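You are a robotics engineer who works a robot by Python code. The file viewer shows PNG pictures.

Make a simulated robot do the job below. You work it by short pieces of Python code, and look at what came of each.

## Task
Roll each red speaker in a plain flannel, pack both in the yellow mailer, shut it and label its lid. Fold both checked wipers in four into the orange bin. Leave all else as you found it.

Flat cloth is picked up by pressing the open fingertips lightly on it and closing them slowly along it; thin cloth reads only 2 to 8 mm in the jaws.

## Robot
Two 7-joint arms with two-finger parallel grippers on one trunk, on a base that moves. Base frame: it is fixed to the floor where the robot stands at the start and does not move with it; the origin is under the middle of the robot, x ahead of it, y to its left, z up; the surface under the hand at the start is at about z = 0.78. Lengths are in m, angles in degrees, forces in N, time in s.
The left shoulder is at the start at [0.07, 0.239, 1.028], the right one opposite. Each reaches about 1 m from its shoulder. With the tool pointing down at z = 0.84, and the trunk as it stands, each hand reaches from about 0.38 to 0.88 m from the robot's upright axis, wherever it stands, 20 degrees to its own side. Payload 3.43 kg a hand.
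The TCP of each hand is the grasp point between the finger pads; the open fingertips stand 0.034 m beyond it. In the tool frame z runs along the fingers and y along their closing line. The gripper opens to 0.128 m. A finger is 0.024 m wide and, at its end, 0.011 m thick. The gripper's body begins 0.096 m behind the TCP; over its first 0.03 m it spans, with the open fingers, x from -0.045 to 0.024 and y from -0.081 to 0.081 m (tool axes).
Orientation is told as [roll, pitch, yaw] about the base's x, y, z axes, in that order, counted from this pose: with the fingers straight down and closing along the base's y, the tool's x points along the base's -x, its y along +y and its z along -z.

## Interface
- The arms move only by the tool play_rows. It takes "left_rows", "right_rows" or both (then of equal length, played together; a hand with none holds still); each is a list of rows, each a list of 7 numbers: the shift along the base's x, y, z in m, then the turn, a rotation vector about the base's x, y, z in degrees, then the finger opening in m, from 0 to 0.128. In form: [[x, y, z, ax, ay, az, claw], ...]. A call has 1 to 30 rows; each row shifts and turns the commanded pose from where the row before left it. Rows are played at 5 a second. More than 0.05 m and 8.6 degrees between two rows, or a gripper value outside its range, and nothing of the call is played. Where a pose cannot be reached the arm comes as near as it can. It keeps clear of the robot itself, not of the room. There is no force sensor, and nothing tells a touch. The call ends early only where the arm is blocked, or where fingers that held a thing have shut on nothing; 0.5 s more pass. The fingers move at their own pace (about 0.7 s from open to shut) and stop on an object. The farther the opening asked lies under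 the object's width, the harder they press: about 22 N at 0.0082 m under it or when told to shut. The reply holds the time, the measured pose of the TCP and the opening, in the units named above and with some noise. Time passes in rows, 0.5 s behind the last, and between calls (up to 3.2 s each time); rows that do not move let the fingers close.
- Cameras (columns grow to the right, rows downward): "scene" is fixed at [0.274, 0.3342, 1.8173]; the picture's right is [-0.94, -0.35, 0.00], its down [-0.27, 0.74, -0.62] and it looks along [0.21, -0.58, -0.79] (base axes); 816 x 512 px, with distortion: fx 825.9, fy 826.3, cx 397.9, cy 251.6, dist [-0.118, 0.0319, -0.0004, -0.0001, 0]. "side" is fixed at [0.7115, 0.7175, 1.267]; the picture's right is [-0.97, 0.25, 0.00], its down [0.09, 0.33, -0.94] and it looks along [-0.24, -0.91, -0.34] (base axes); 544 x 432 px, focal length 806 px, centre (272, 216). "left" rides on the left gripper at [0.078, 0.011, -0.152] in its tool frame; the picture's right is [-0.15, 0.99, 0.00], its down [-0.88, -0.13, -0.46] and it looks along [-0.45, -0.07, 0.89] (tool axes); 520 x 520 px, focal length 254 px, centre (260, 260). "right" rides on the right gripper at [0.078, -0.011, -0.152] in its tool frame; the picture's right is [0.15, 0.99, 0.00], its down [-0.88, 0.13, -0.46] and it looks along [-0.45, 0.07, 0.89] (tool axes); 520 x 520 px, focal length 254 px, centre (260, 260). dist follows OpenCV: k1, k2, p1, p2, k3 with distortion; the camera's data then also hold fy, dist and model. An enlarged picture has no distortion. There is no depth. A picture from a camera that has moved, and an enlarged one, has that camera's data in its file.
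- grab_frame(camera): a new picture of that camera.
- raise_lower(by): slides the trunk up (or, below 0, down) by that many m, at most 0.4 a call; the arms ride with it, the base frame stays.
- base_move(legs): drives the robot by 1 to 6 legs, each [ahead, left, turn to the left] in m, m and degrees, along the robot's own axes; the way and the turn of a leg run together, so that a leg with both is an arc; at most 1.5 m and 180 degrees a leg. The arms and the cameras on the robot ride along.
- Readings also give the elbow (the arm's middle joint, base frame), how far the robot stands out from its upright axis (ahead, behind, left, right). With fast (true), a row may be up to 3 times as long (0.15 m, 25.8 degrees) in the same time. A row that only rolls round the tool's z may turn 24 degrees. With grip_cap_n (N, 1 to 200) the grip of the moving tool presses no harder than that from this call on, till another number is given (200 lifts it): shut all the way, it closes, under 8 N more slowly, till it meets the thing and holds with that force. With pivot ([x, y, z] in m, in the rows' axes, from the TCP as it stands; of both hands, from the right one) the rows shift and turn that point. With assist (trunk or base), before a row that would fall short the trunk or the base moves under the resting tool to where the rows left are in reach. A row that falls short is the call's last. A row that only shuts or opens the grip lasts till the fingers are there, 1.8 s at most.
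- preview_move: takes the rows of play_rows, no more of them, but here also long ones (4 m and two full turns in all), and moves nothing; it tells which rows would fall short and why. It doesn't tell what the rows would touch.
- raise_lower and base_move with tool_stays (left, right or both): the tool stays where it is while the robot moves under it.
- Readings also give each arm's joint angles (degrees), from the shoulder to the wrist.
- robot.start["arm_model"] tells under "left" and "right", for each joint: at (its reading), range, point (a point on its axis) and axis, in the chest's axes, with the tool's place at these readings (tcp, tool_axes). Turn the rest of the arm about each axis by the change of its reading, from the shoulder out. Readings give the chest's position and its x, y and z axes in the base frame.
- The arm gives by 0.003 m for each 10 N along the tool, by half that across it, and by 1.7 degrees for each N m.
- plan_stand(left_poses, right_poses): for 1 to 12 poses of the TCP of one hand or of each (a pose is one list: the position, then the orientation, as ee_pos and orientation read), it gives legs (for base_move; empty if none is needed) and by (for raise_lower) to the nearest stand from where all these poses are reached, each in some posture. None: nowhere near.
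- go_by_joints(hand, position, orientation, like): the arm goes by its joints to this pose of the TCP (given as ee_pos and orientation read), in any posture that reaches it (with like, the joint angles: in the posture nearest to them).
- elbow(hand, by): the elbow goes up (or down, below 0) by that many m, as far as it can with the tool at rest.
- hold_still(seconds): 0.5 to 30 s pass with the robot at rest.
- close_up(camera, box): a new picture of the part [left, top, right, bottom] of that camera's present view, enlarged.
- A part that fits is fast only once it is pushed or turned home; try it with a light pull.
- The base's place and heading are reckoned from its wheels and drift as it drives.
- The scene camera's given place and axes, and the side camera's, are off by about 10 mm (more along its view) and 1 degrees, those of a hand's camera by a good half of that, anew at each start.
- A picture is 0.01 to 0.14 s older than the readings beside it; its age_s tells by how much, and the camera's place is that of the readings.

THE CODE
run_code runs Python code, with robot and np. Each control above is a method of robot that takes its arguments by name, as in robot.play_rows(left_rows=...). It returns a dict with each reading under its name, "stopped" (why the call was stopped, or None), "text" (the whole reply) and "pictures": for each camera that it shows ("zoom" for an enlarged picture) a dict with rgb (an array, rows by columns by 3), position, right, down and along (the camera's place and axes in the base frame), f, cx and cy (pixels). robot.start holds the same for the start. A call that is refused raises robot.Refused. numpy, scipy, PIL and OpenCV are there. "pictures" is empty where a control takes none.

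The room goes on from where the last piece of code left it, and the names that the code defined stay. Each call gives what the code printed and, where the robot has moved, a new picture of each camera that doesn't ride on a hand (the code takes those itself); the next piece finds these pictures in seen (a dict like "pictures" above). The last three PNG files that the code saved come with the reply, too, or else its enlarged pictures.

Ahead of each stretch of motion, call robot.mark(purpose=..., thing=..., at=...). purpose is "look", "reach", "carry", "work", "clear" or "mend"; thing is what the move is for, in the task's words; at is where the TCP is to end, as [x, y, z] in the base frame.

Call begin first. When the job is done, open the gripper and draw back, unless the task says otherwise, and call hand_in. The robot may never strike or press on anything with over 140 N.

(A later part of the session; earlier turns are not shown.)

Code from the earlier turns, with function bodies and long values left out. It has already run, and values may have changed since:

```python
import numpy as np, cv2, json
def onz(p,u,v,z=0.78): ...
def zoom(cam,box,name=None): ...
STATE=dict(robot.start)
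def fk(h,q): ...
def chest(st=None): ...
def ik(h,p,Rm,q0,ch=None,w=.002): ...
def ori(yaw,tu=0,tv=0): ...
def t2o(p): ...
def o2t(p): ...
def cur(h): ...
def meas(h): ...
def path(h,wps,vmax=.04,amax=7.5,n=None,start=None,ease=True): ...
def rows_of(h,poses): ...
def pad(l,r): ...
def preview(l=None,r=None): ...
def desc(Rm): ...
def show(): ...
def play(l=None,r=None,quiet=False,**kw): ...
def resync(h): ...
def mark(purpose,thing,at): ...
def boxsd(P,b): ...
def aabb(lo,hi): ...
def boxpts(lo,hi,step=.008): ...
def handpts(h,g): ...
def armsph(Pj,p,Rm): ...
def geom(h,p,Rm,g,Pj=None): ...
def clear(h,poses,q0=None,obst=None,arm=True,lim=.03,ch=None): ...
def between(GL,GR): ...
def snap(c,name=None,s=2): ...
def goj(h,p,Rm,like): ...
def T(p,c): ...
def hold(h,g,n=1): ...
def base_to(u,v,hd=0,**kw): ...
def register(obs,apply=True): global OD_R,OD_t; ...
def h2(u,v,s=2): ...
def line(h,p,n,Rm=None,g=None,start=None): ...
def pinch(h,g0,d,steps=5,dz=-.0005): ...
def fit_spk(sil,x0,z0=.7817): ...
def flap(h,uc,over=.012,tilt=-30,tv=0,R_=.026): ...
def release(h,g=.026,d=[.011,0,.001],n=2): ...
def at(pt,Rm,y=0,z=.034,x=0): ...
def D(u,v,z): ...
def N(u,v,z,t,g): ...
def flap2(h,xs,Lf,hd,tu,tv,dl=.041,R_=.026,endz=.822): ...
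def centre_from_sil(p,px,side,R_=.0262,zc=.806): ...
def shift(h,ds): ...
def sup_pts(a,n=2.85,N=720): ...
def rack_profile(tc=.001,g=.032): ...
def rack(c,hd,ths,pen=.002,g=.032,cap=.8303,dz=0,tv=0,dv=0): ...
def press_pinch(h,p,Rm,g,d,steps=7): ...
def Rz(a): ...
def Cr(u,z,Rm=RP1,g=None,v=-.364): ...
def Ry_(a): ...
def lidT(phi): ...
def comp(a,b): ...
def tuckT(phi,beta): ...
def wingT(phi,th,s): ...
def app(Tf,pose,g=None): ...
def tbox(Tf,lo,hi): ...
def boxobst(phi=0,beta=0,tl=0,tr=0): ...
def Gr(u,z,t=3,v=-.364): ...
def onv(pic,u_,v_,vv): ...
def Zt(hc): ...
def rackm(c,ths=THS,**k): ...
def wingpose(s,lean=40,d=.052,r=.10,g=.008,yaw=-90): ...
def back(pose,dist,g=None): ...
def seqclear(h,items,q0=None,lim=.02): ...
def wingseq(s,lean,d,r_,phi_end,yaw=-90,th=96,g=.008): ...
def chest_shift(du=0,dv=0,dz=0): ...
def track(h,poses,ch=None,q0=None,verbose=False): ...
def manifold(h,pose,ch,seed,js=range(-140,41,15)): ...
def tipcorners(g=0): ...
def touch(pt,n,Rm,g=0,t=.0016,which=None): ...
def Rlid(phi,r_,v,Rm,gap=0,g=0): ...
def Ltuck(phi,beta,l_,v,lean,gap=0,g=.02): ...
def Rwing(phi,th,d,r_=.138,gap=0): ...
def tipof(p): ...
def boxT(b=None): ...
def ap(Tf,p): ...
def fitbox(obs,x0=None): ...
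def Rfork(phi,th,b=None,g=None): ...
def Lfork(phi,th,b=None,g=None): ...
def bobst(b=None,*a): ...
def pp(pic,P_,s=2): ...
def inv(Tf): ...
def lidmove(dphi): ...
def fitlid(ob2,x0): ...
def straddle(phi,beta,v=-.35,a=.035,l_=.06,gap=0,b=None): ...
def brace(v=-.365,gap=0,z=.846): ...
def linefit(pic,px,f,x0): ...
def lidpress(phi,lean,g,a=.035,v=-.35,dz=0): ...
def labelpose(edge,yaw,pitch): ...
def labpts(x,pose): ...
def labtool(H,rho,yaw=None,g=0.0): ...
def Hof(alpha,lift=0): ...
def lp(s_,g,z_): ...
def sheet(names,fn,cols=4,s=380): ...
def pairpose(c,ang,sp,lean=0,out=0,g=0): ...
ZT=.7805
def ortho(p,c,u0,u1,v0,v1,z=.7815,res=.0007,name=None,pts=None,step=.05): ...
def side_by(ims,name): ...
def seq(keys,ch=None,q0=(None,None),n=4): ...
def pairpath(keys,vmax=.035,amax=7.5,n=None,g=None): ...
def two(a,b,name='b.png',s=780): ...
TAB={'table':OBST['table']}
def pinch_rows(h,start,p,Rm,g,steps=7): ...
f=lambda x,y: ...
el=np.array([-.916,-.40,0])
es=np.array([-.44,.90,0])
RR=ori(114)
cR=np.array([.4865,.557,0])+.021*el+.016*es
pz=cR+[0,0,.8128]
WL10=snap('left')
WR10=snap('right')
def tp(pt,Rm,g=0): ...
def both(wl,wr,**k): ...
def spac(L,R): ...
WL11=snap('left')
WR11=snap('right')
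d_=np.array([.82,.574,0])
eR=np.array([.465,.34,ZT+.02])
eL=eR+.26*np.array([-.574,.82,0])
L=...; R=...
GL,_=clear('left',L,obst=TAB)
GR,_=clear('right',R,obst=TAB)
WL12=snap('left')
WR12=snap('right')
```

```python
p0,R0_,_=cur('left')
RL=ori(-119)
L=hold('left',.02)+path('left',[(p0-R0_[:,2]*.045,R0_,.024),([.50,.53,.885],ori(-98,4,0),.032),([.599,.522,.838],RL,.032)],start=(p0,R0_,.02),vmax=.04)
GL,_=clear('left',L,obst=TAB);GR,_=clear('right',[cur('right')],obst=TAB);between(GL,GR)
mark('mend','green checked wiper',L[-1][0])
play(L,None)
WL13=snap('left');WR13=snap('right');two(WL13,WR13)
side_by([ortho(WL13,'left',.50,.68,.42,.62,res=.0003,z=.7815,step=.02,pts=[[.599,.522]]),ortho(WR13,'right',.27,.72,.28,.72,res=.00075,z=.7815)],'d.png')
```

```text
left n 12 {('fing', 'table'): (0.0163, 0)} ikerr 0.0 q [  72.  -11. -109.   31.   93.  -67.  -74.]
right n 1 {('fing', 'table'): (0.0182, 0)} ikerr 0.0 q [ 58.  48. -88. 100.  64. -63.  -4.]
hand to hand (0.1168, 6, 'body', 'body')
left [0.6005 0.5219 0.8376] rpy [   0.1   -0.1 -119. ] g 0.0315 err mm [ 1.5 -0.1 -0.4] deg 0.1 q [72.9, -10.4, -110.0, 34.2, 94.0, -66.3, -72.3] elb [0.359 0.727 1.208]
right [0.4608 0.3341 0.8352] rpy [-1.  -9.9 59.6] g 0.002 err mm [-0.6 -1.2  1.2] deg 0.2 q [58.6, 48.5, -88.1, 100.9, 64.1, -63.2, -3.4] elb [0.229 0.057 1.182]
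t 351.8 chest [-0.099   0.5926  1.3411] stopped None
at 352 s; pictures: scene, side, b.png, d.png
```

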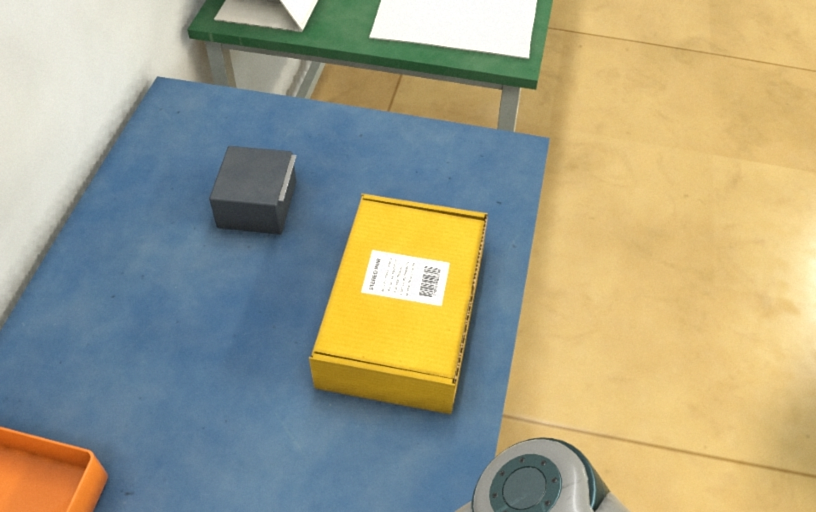

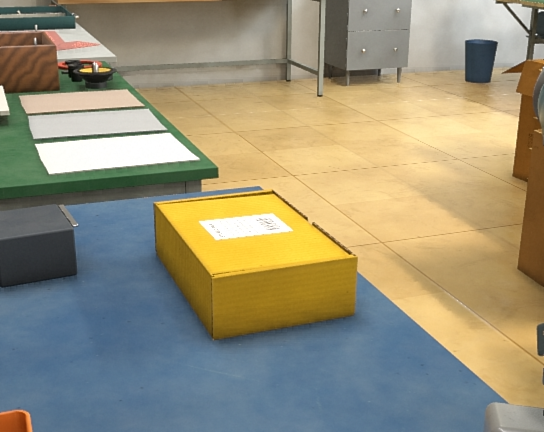

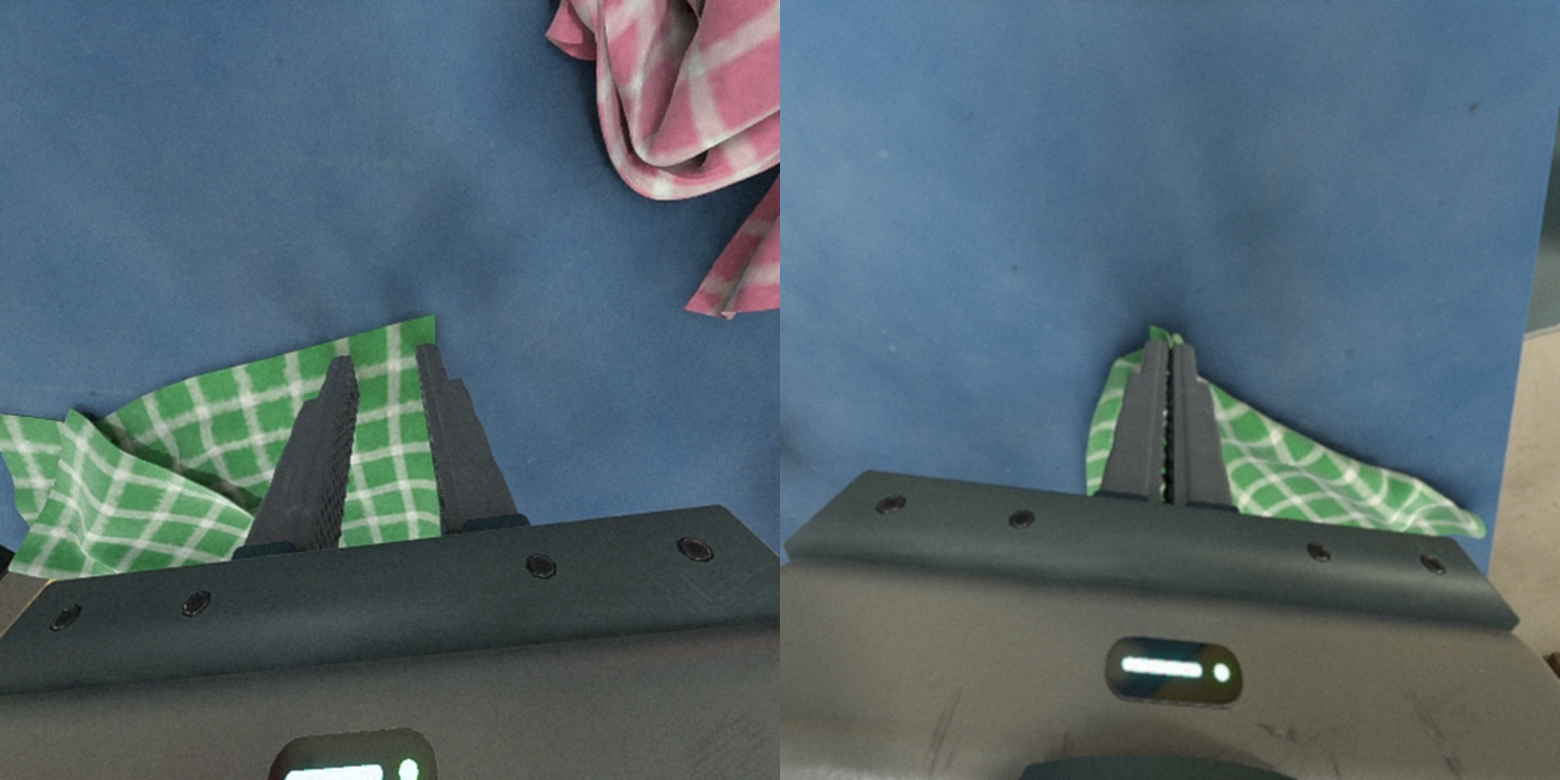

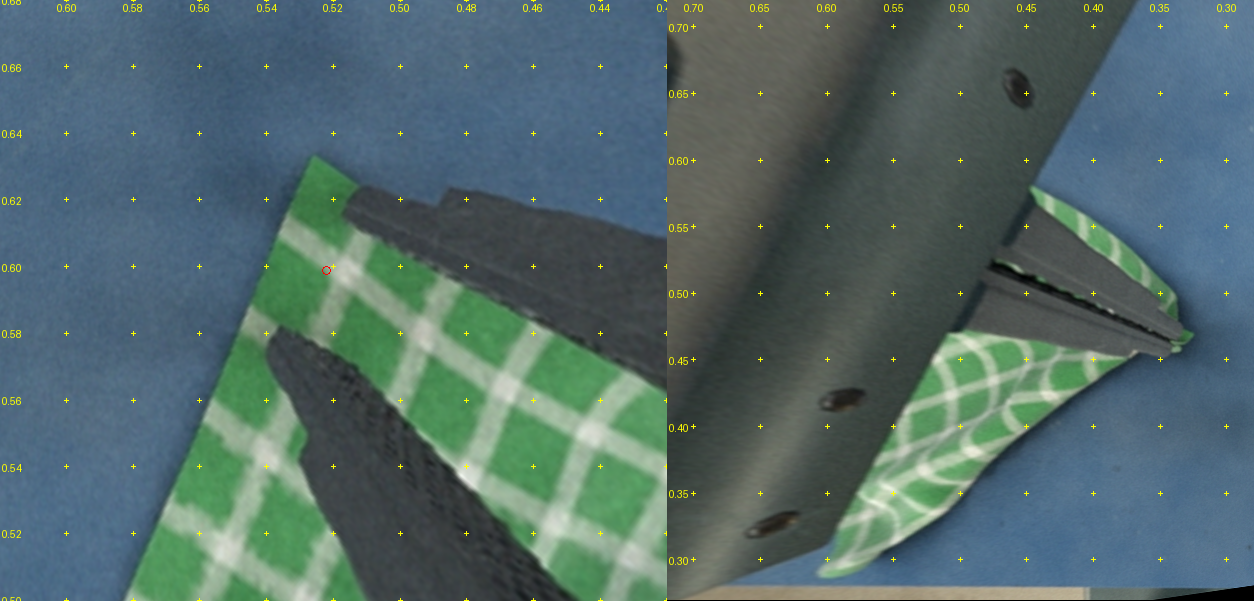

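```python
def corner_pinch(h,c,Rm,g=.032,z=.8128,zu=.8158,n=3):
    c=np.array([c[0],c[1],0.]);pz=c+[0,0,z]
    o=path(h,[(c+[0,0,z+.006],Rm,g)],n=n)+[(pz,Rm,g)]*3
    return o+[(pz,Rm,x) for x in np.linspace(g,0,int(np.ceil(g/.007))+1)[1:]]+[(c+[0,0,zu],Rm,0)]*2
RL=ori(-123)
L=corner_pinch('left',[.6016,.5224],RL)
mark('mend','green checked wiper',L[-1][0])
play(L,None)
zoom('left',[190,170,320,300],'c.png')
L,R=both([tp([.60,.575,ZT+.12],ori(-110,2,0)),tp([.60,.673,ZT+.325],ori(-90,8,0))],
         [tp([.505,.365,ZT+.13],ori(70,6,5)),tp([.60,.427,ZT+.325],ori(90,8,0))],vmax=.035)
print(spac(L,R))
GL,_=clear('left',L,obst=TAB);GR,_=clear('right',R,obst=TAB);between(GL,GR);preview(L,R)
if STATE['left_grip_width']>.0012:
    mark('mend','green checked wiper',L[-1][0])
    play(L,R)
    WL14=snap('left');WR14=snap('right');two(WL14,WR14)
```

```text
left [0.6045 0.5208 0.8157] rpy [  -0.1    0.2 -123.2] g 0.0017 err mm [ 2.9 -1.6 -0.1] deg 0.3 q [69.1, -15.0, -108.5, 22.0, 93.8, -66.4, -83.6] elb [0.34  0.694 1.187]
right [0.4609 0.3338 0.8352] rpy [-1.  -9.9 59.6] g 0.002 err mm [-0.6 -1.5  1.2] deg 0.2 q [58.6, 48.5, -88.1, 100.9, 64.1, -63.2, -3.4] elb [0.229 0.057 1.182]
t 360.7 chest [-0.0993  0.5925  1.3411] stopped None
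[0.228 0.228 0.228 0.229 0.229 0.231 0.232 0.235 0.237 0.241 0.244 0.246]
left n 12 {('fing', 'table'): (0.0186, 0)} ikerr 0.0 q [ 102.   20. -105.   83.   96.  -77.  -28.]
right n 12 {} ikerr 0.0 q [ 89.  31. -83.  88.  82. -92. -34.]
hand to hand (0.1414, 9, 'arm', 'arm')
every row is in reach
left [0.5953 0.6724 1.1396] rpy [  7.8  -0.2 -90.1] g 0.0015 err mm [ 0.  -0.6  0.4] deg 0.3 q [104.1, 19.6, -107.7, 84.4, 97.4, -74.8, -27.3] elb [0.368 0.95  1.434]
right [0.5954 0.4274 1.1406] rpy [-7.8 -0.2 90.3] g 0.002 err mm [0.1 0.4 1.4] deg 0.4 q [88.9, 31.0, -82.8, 88.6, 82.2, -92.1, -33.3] elb [0.349 0.163 1.34 ]
t 363.7 chest [-0.0981  0.5943  1.3426] stopped None
at 364 s; pictures: scene, side, c.png, b.png
```

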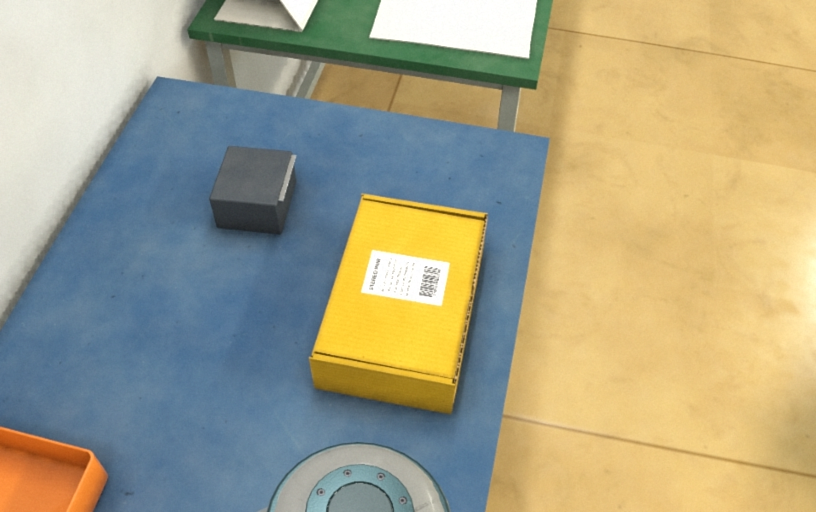

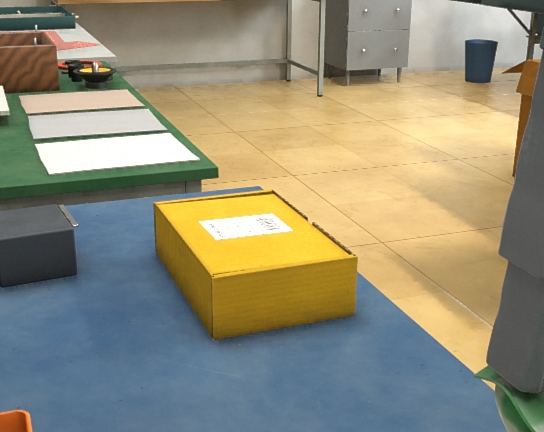

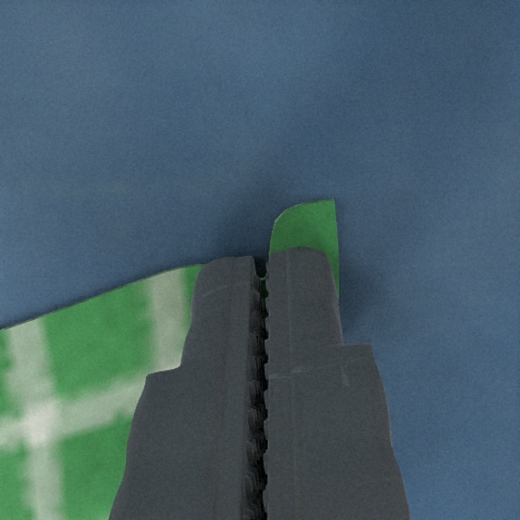

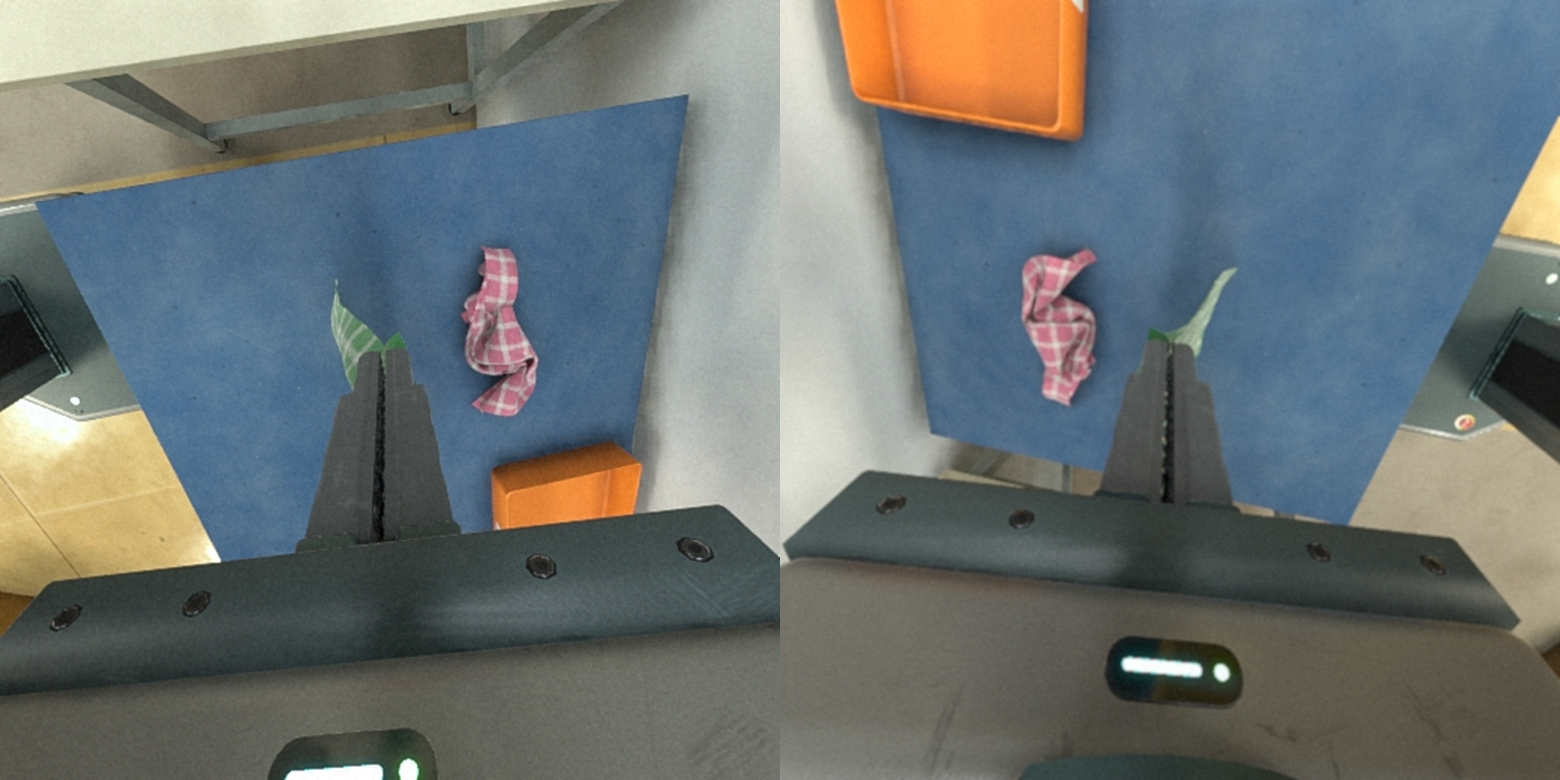

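```python
print(onz(T(WL14,'left'),337/1.5,281/1.5,.805),onz(T(WR14,'right'),457/1.5,268/1.5,.805))
z0=([.60,.55,ZT+.325],0,.246,8,0);z1=([.565,.55,ZT+.295],0,.246,8,0);z2=([.47,.55,ZT+.21],0,.246,6,0);z3=([.39,.55,ZT+.135],0,.246,4,0)
L,R=pairpath([z0,z1,z2,z3],vmax=.028)
preview(L,R)
mark('work','green checked wiper',L[-1][0])
play(L,R)
WL15=snap('left');WR15=snap('right');two(WL15,WR15)
side_by([ortho(WL15,'left',.32,.66,.36,.74,res=.0005,z=.7815),ortho(WR15,'right',.32,.66,.36,.74,res=.0005,z=.7815)],'d.png')
```

```text
[0.5762 0.6712 0.805 ] [0.5586 0.4179 0.805 ]
every row is in reach
left [0.3886 0.6723 0.9507] rpy [  4.3  -0.1 -89.9] g 0.0015 err mm [ 1.  -0.7  1.3] deg 0.3 q [91.5, 23.0, -118.9, 117.4, 72.4, -64.9, 9.1] elb [0.371 0.975 1.34 ]
right [0.3881 0.4277 0.9517] rpy [-4.3 -0.3 90.2] g 0.002 err mm [0.5 0.7 2.3] deg 0.5 q [70.7, 40.9, -92.5, 122.0, 65.0, -84.2, -7.4] elb [0.291 0.1   1.23 ]
t 369.9 chest [-0.0994  0.5941  1.3452] stopped None
at 370 s; pictures: scene, side, b.png, d.png
```

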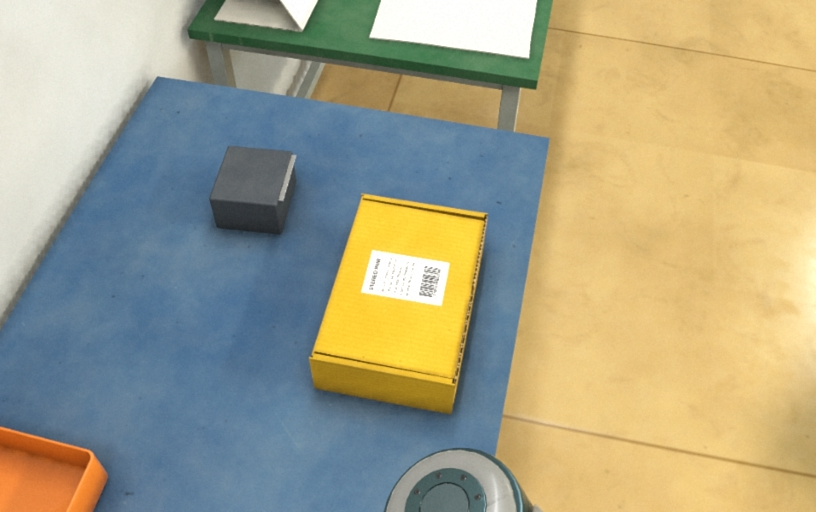

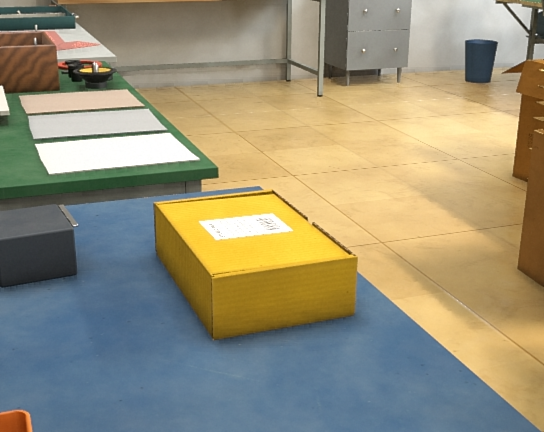

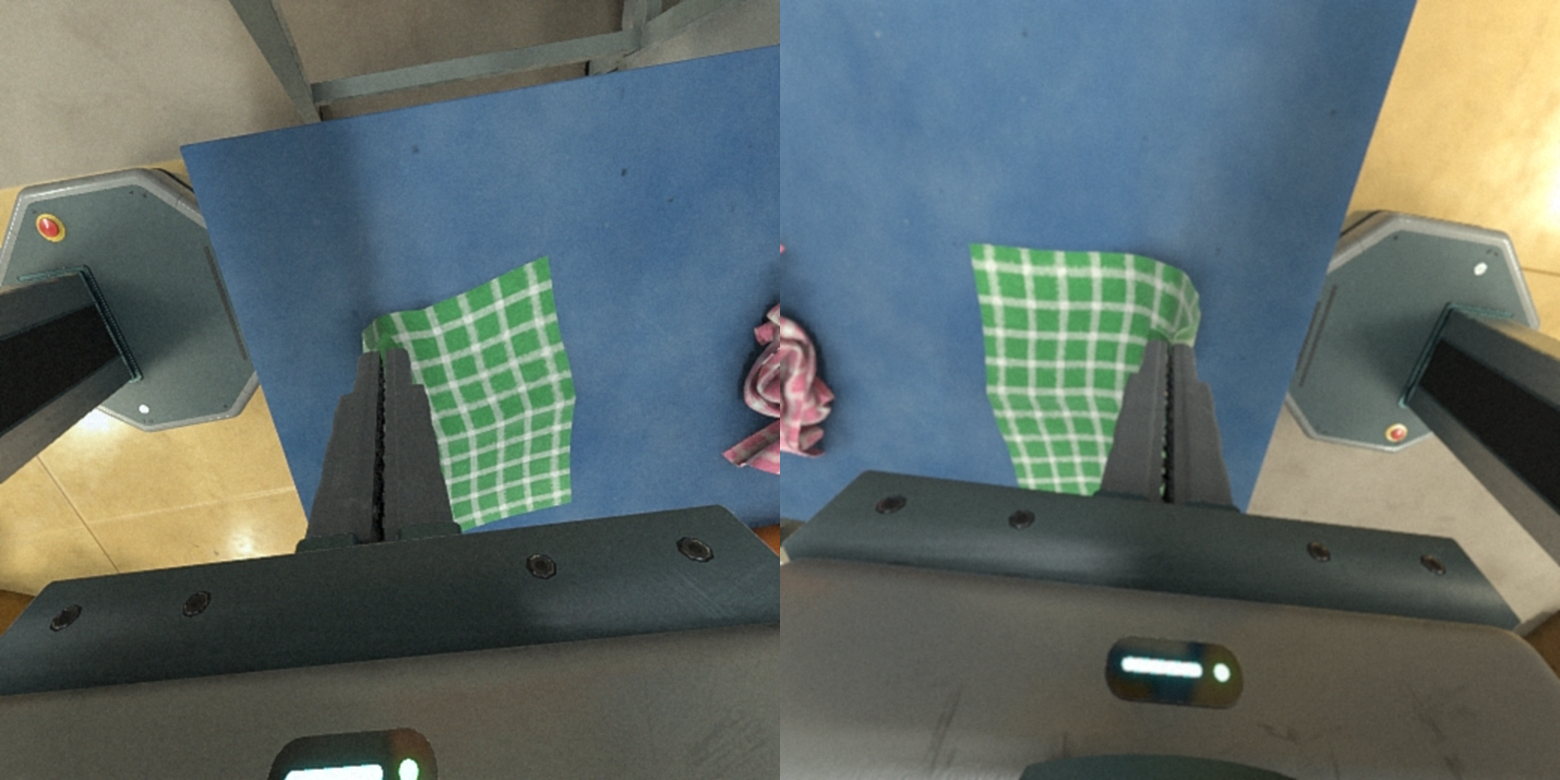

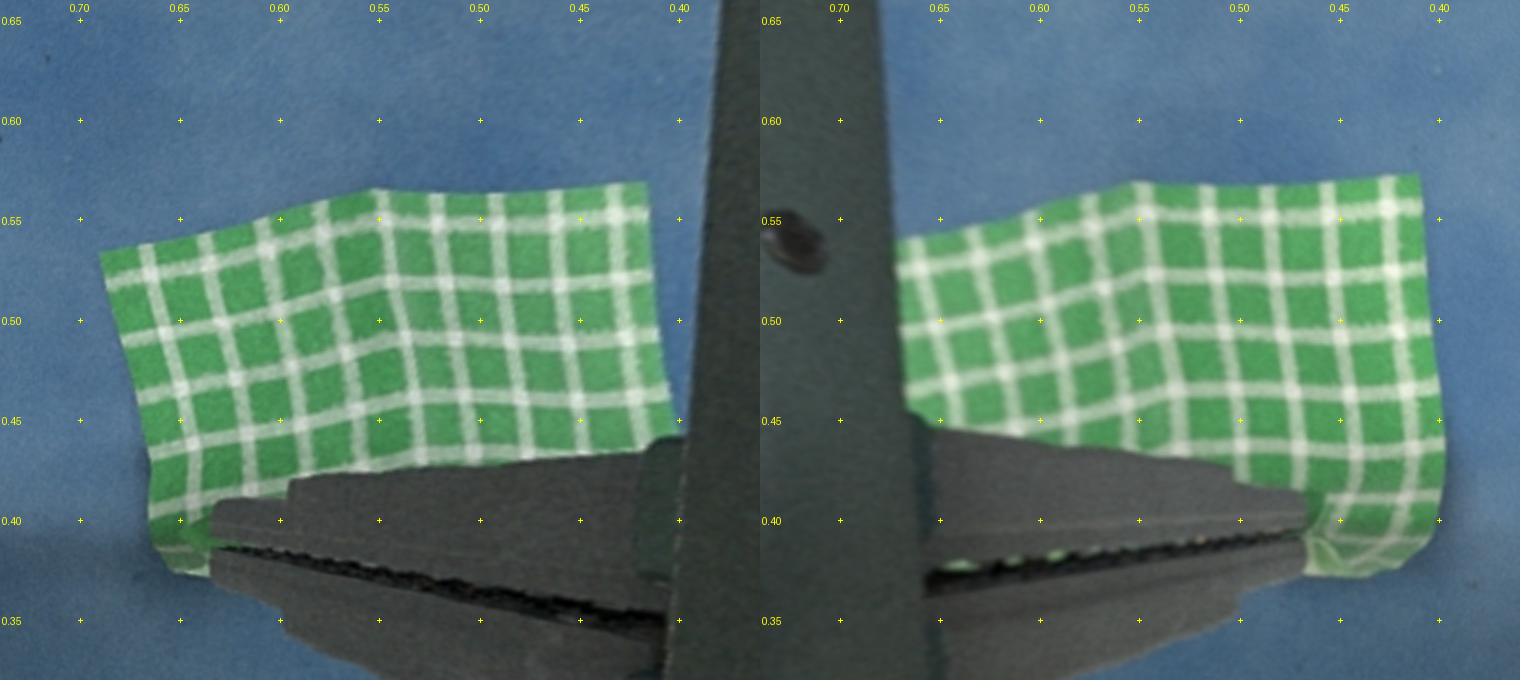

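```python
L,R=both([tp([.381,.668,ZT+.114],ori(-88,2,0)),tp([.43,.665,ZT+.096],ori(-85,0,0)),tp([.475,.666,ZT+.047],ori(-82,0,0)),tp([.492,.668,ZT+.016],ori(-80,0,0))],
         [tp([.405,.424,ZT+.134],ori(92,2,0)),tp([.47,.422,ZT+.114],ori(94,0,0)),tp([.52,.424,ZT+.056],ori(96,0,0)),tp([.537,.426,ZT+.016],ori(97,0,0))],vmax=.022)
print(spac(L,R))
mark('work','green checked wiper',L[-1][0])
play(L,R)
WL16=snap('left');WR16=snap('right');two(WL16,WR16)
side_by([ortho(WL16,'left',.32,.62,.52,.74,res=.00035,z=.783,step=.02),ortho(WR16,'right',.32,.62,.36,.58,res=.00035,z=.783,step=.02)],'d.png')
a=zoom('left',[200,170,330,300]);b=zoom('right',[190,170,320,300]);two(a,b,'c.png',600)
```

```text
[0.247 0.248 0.249 0.247 0.247 0.247 0.247 0.246 0.246 0.246 0.246]
left [0.4921 0.6683 0.8319] rpy [  0.2  -0.2 -79.8] g 0.0015 err mm [0.1 0.3 1.4] deg 0.3 q [80.2, 17.0, -118.4, 85.7, 81.1, -58.2, -6.2] elb [0.374 0.933 1.251]
right [0.537  0.4278 0.8327] rpy [-0.1 -0.2 96.9] g 0.002 err mm [-0.   1.8  2.2] deg 0.3 q [66.8, 28.2, -93.3, 80.3, 71.4, -72.5, -41.4] elb [0.326 0.182 1.181]
t 372.9 chest [-0.0987  0.5944  1.3373] stopped None
at 373 s; pictures: scene, side, b.png, d.png, c.png
```

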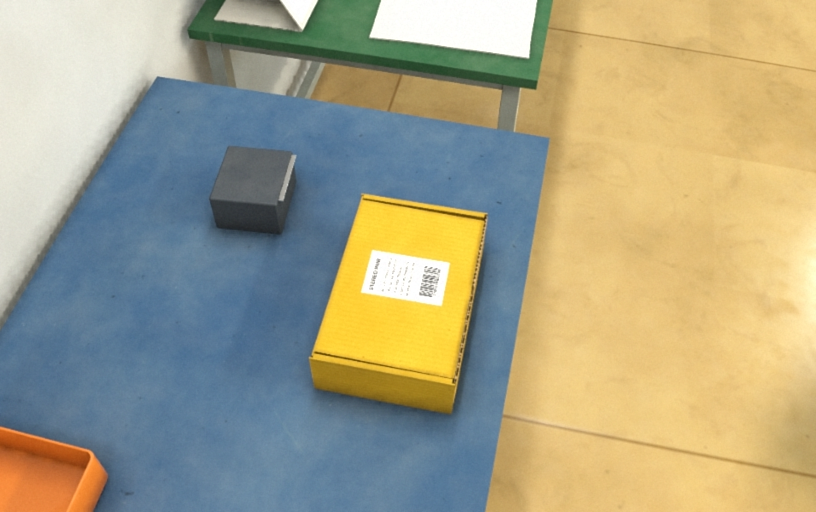

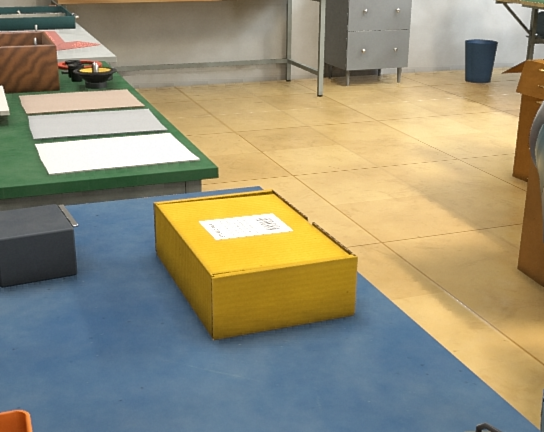

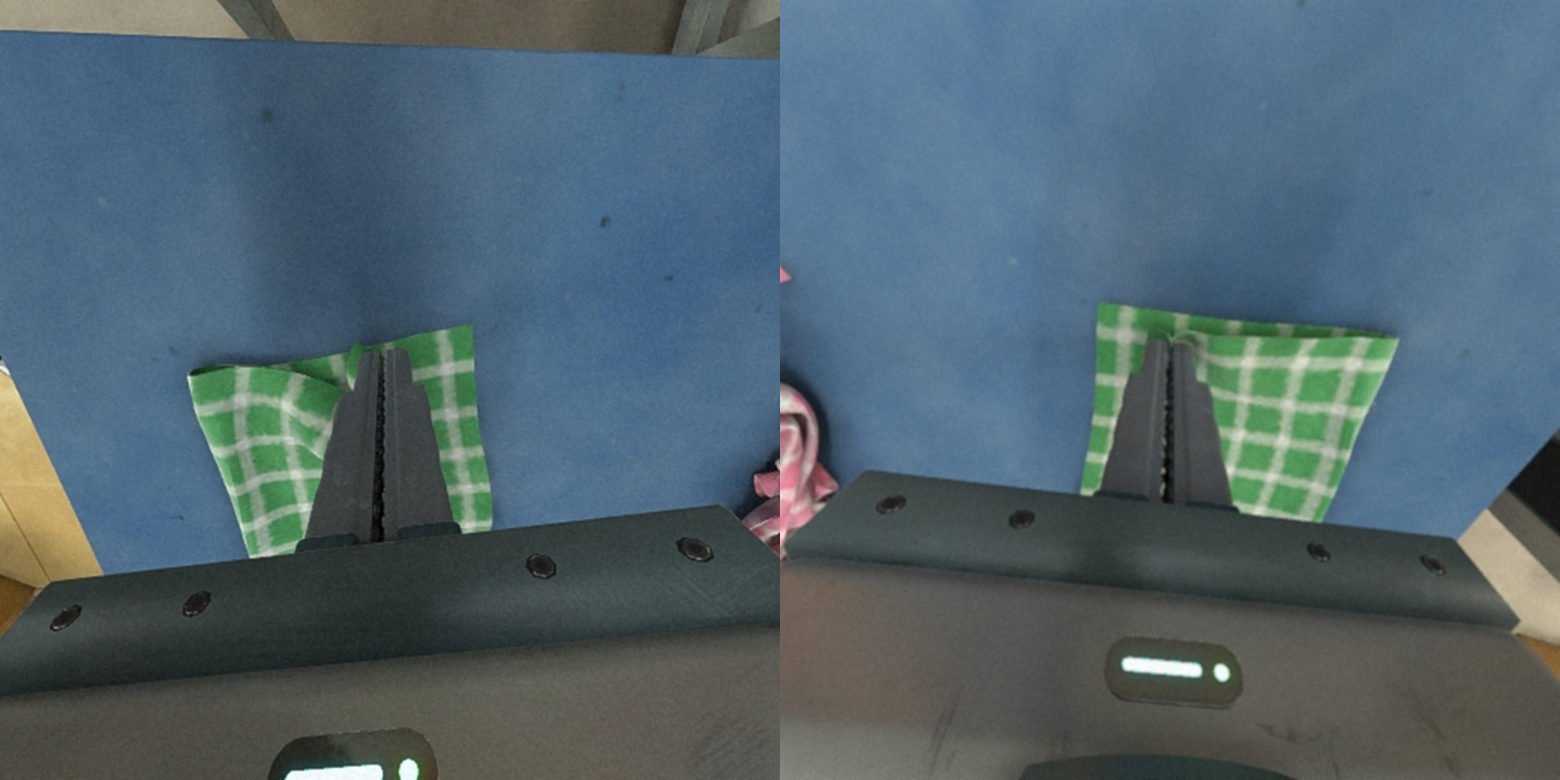

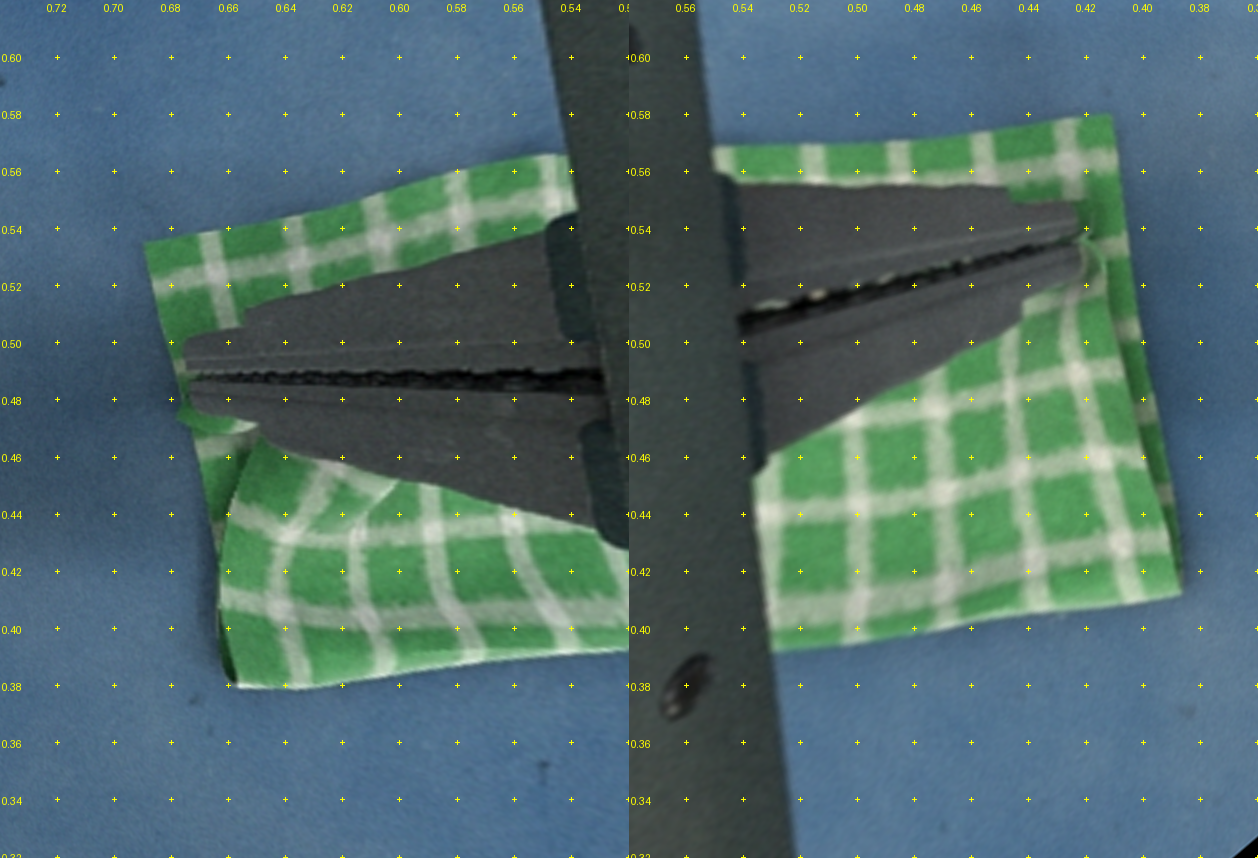

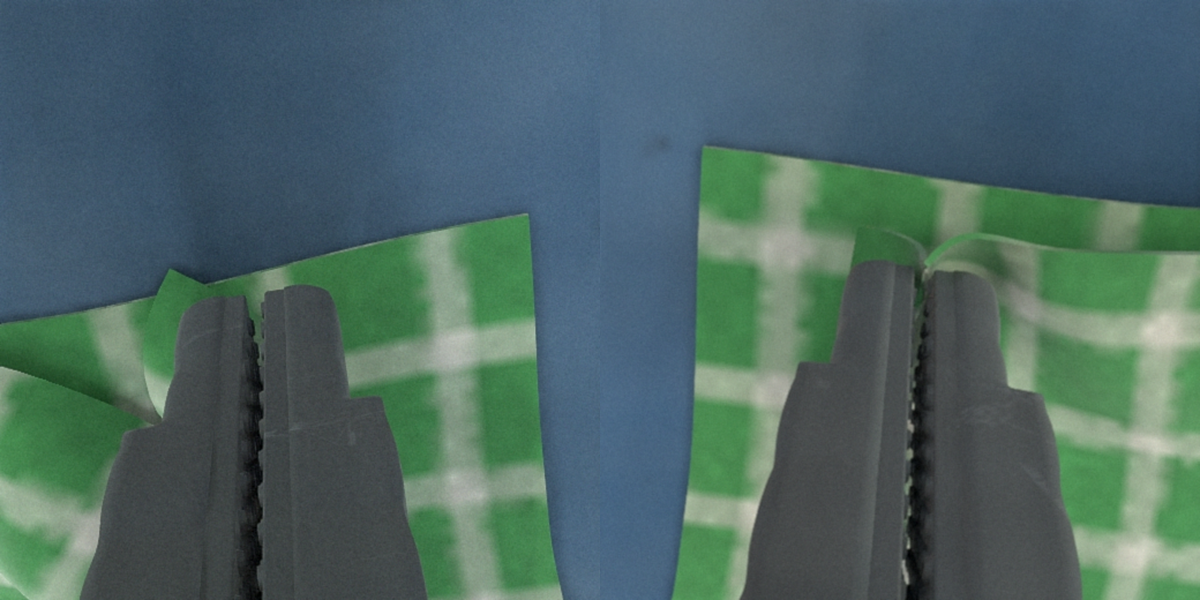

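```python
L,R=both([tp([.521,.674,ZT+.012],ori(-80,0,0))],[tp([.539,.421,ZT+.008],ori(97,0,0))],vmax=.012)
mark('work','green checked wiper',L[-1][0])
play(L,R)
WL17=snap('left');WR17=snap('right')
side_by([ortho(WL17,'left',.32,.62,.52,.74,res=.00035,z=.783,step=.02),ortho(WR17,'right',.32,.62,.36,.58,res=.00035,z=.783,step=.02)],'d.png')
a=zoom('left',[190,170,330,310]);b=zoom('right',[190,170,320,300]);two(a,b,'c.png',600)
```

```text
left [0.5207 0.6719 0.8278] rpy [  0.   -0.5 -79.8] g 0.0017 err mm [-0.3 -2.1  1.3] deg 0.5 q [79.0, 16.2, -116.8, 79.2, 83.9, -58.4, -12.6] elb [0.373 0.926 1.243]
right [0.5389 0.4246 0.8243] rpy [-0.2 -0.6 97. ] g 0.002 err mm [-0.1  3.6  1.8] deg 0.6 q [66.1, 28.2, -93.2, 79.1, 71.3, -71.5, -42.5] elb [0.324 0.182 1.177]
t 374.1 chest [-0.0986  0.5943  1.3373] stopped None
at 374 s; pictures: scene, side, d.png, c.png
```

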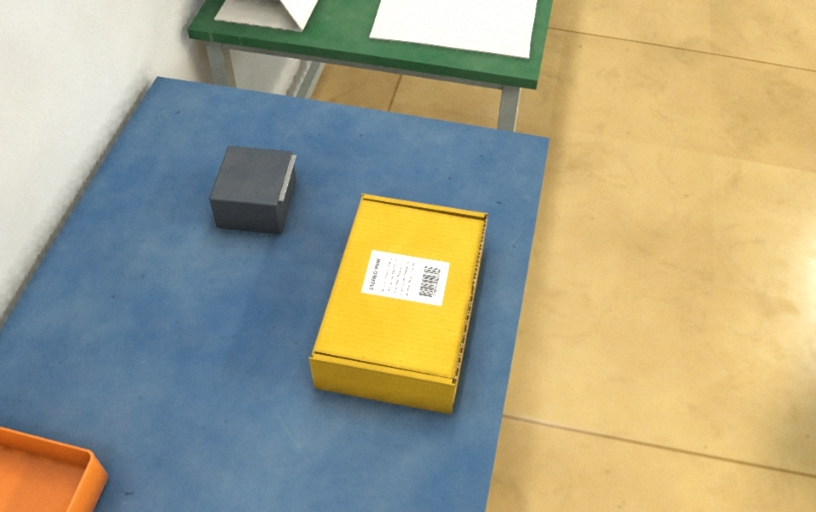

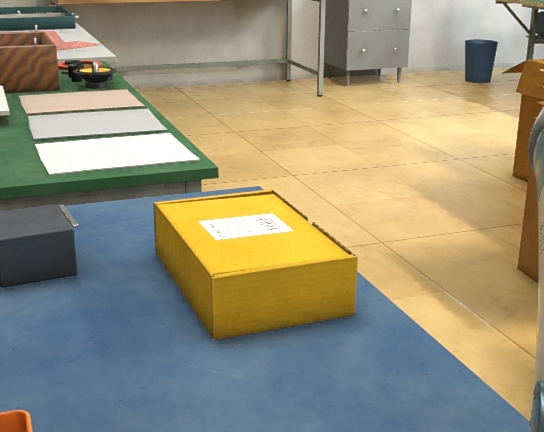

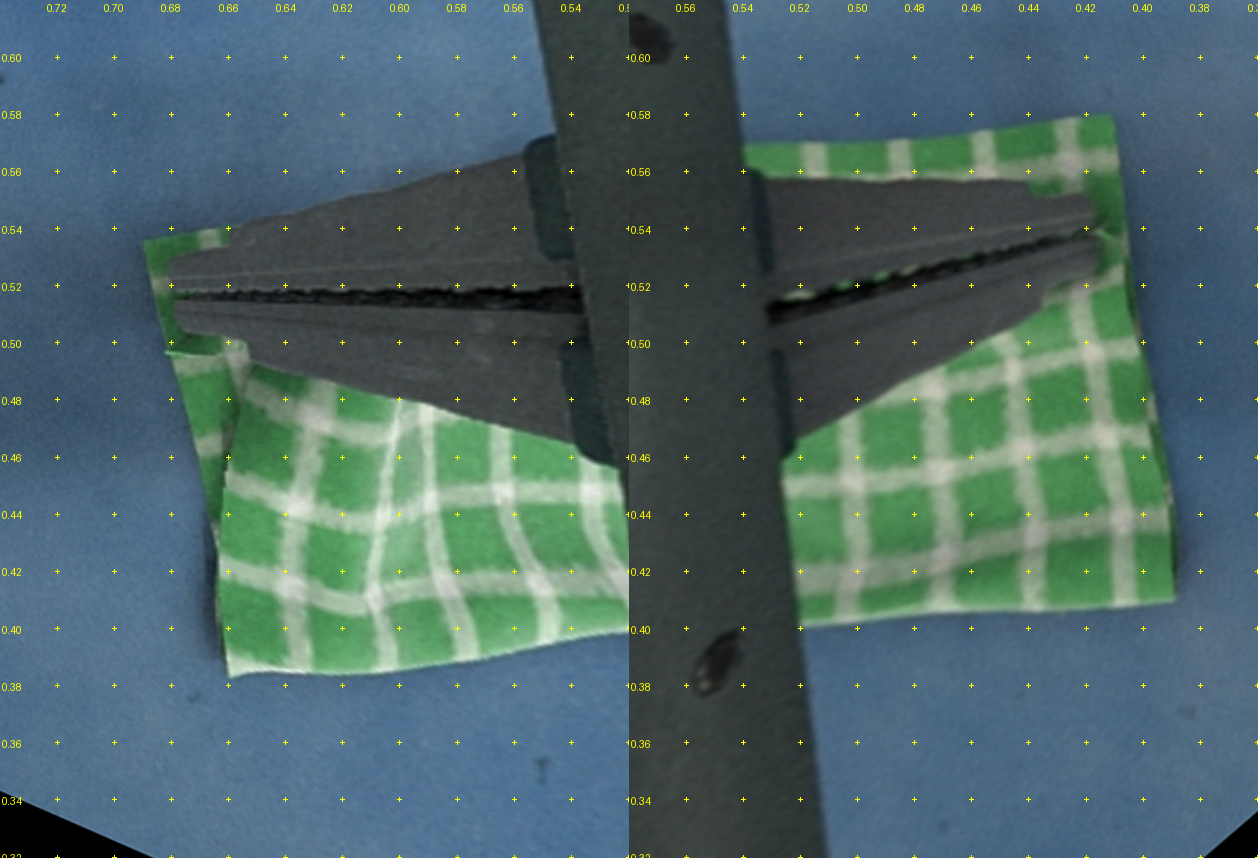

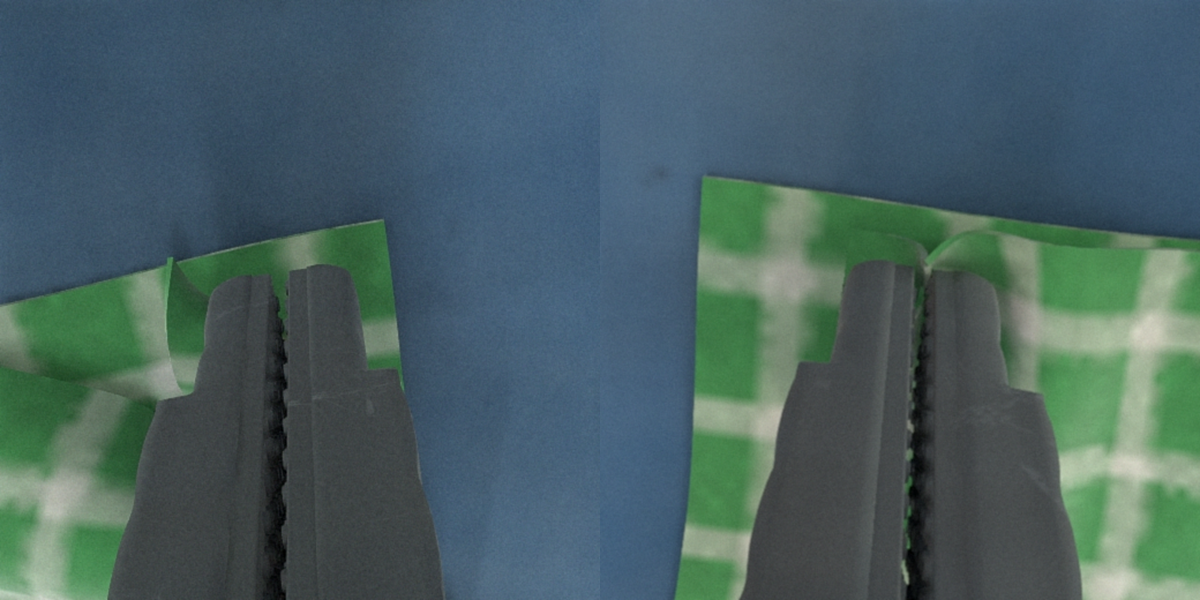

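```python
pl0,RL,_=cur('left');pr0,RR,_=cur('right')
e=np.array([np.cos(np.radians(7)),np.sin(np.radians(7)),0])
pz=np.array([pr0[0],pr0[1]+.001,.8155])
R=[(pz+[0,0,.002],RR,0),(pz,RR,0),(pz,RR,0)]+[(pz+e*.0145*f,RR,.002+.03*f) for f in(.25,.5,.75,1)]+[(pz+e*.0145+[0,0,.012],RR,.032),(pz+e*.0145+[0,0,.03],RR,.034)]
L=[(pl0+[0,-.003,0],RL,0),(pl0+[0,-.003,0],RL,0),(pl0+[0,-.003,0],RL,0),(pl0+[.002,-.003,0],RL,.008),(pl0+[.004,-.003,0],RL,.016),(pl0+[.005,-.003,.002],RL,.02),(pl0+[.005,-.003,.008],RL,.024),(pl0+[.005,-.003,.018],RL,.028),(pl0+[.005,-.003,.028],RL,.032)]
mark('clear','green checked wiper',L[-1][0])
play(L,R)
WL18=snap('left');WR18=snap('right')
side_by([ortho(WL18,'left',.32,.62,.50,.74,res=.00035,z=.783,step=.02),ortho(WR18,'right',.32,.62,.36,.60,res=.00035,z=.783,step=.02)],'d.png')
a=zoom('left',[180,170,340,330]);b=zoom('right',[180,170,340,330]);two(a,b,'c.png',700)
```

```text
left [0.5262 0.6715 0.8546] rpy [ -0.1   0.  -79.7] g 0.0316 err mm [0.2 0.5 0.1] deg 0.3 q [81.7, 16.5, -116.5, 80.6, 85.9, -60.3, -12.6] elb [0.378 0.928 1.262]
right [0.5532 0.4233 0.8462] rpy [ 0.2 -0.1 97.1] g 0.0349 err mm [-0.2 -0.5  0.7] deg 0.2 q [67.9, 27.6, -92.0, 77.8, 72.9, -74.1, -44.1] elb [0.331 0.186 1.187]
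t 376.8 chest [-0.0983  0.5942  1.3367] stopped None
at 377 s; pictures: scene, side, d.png, c.png
```

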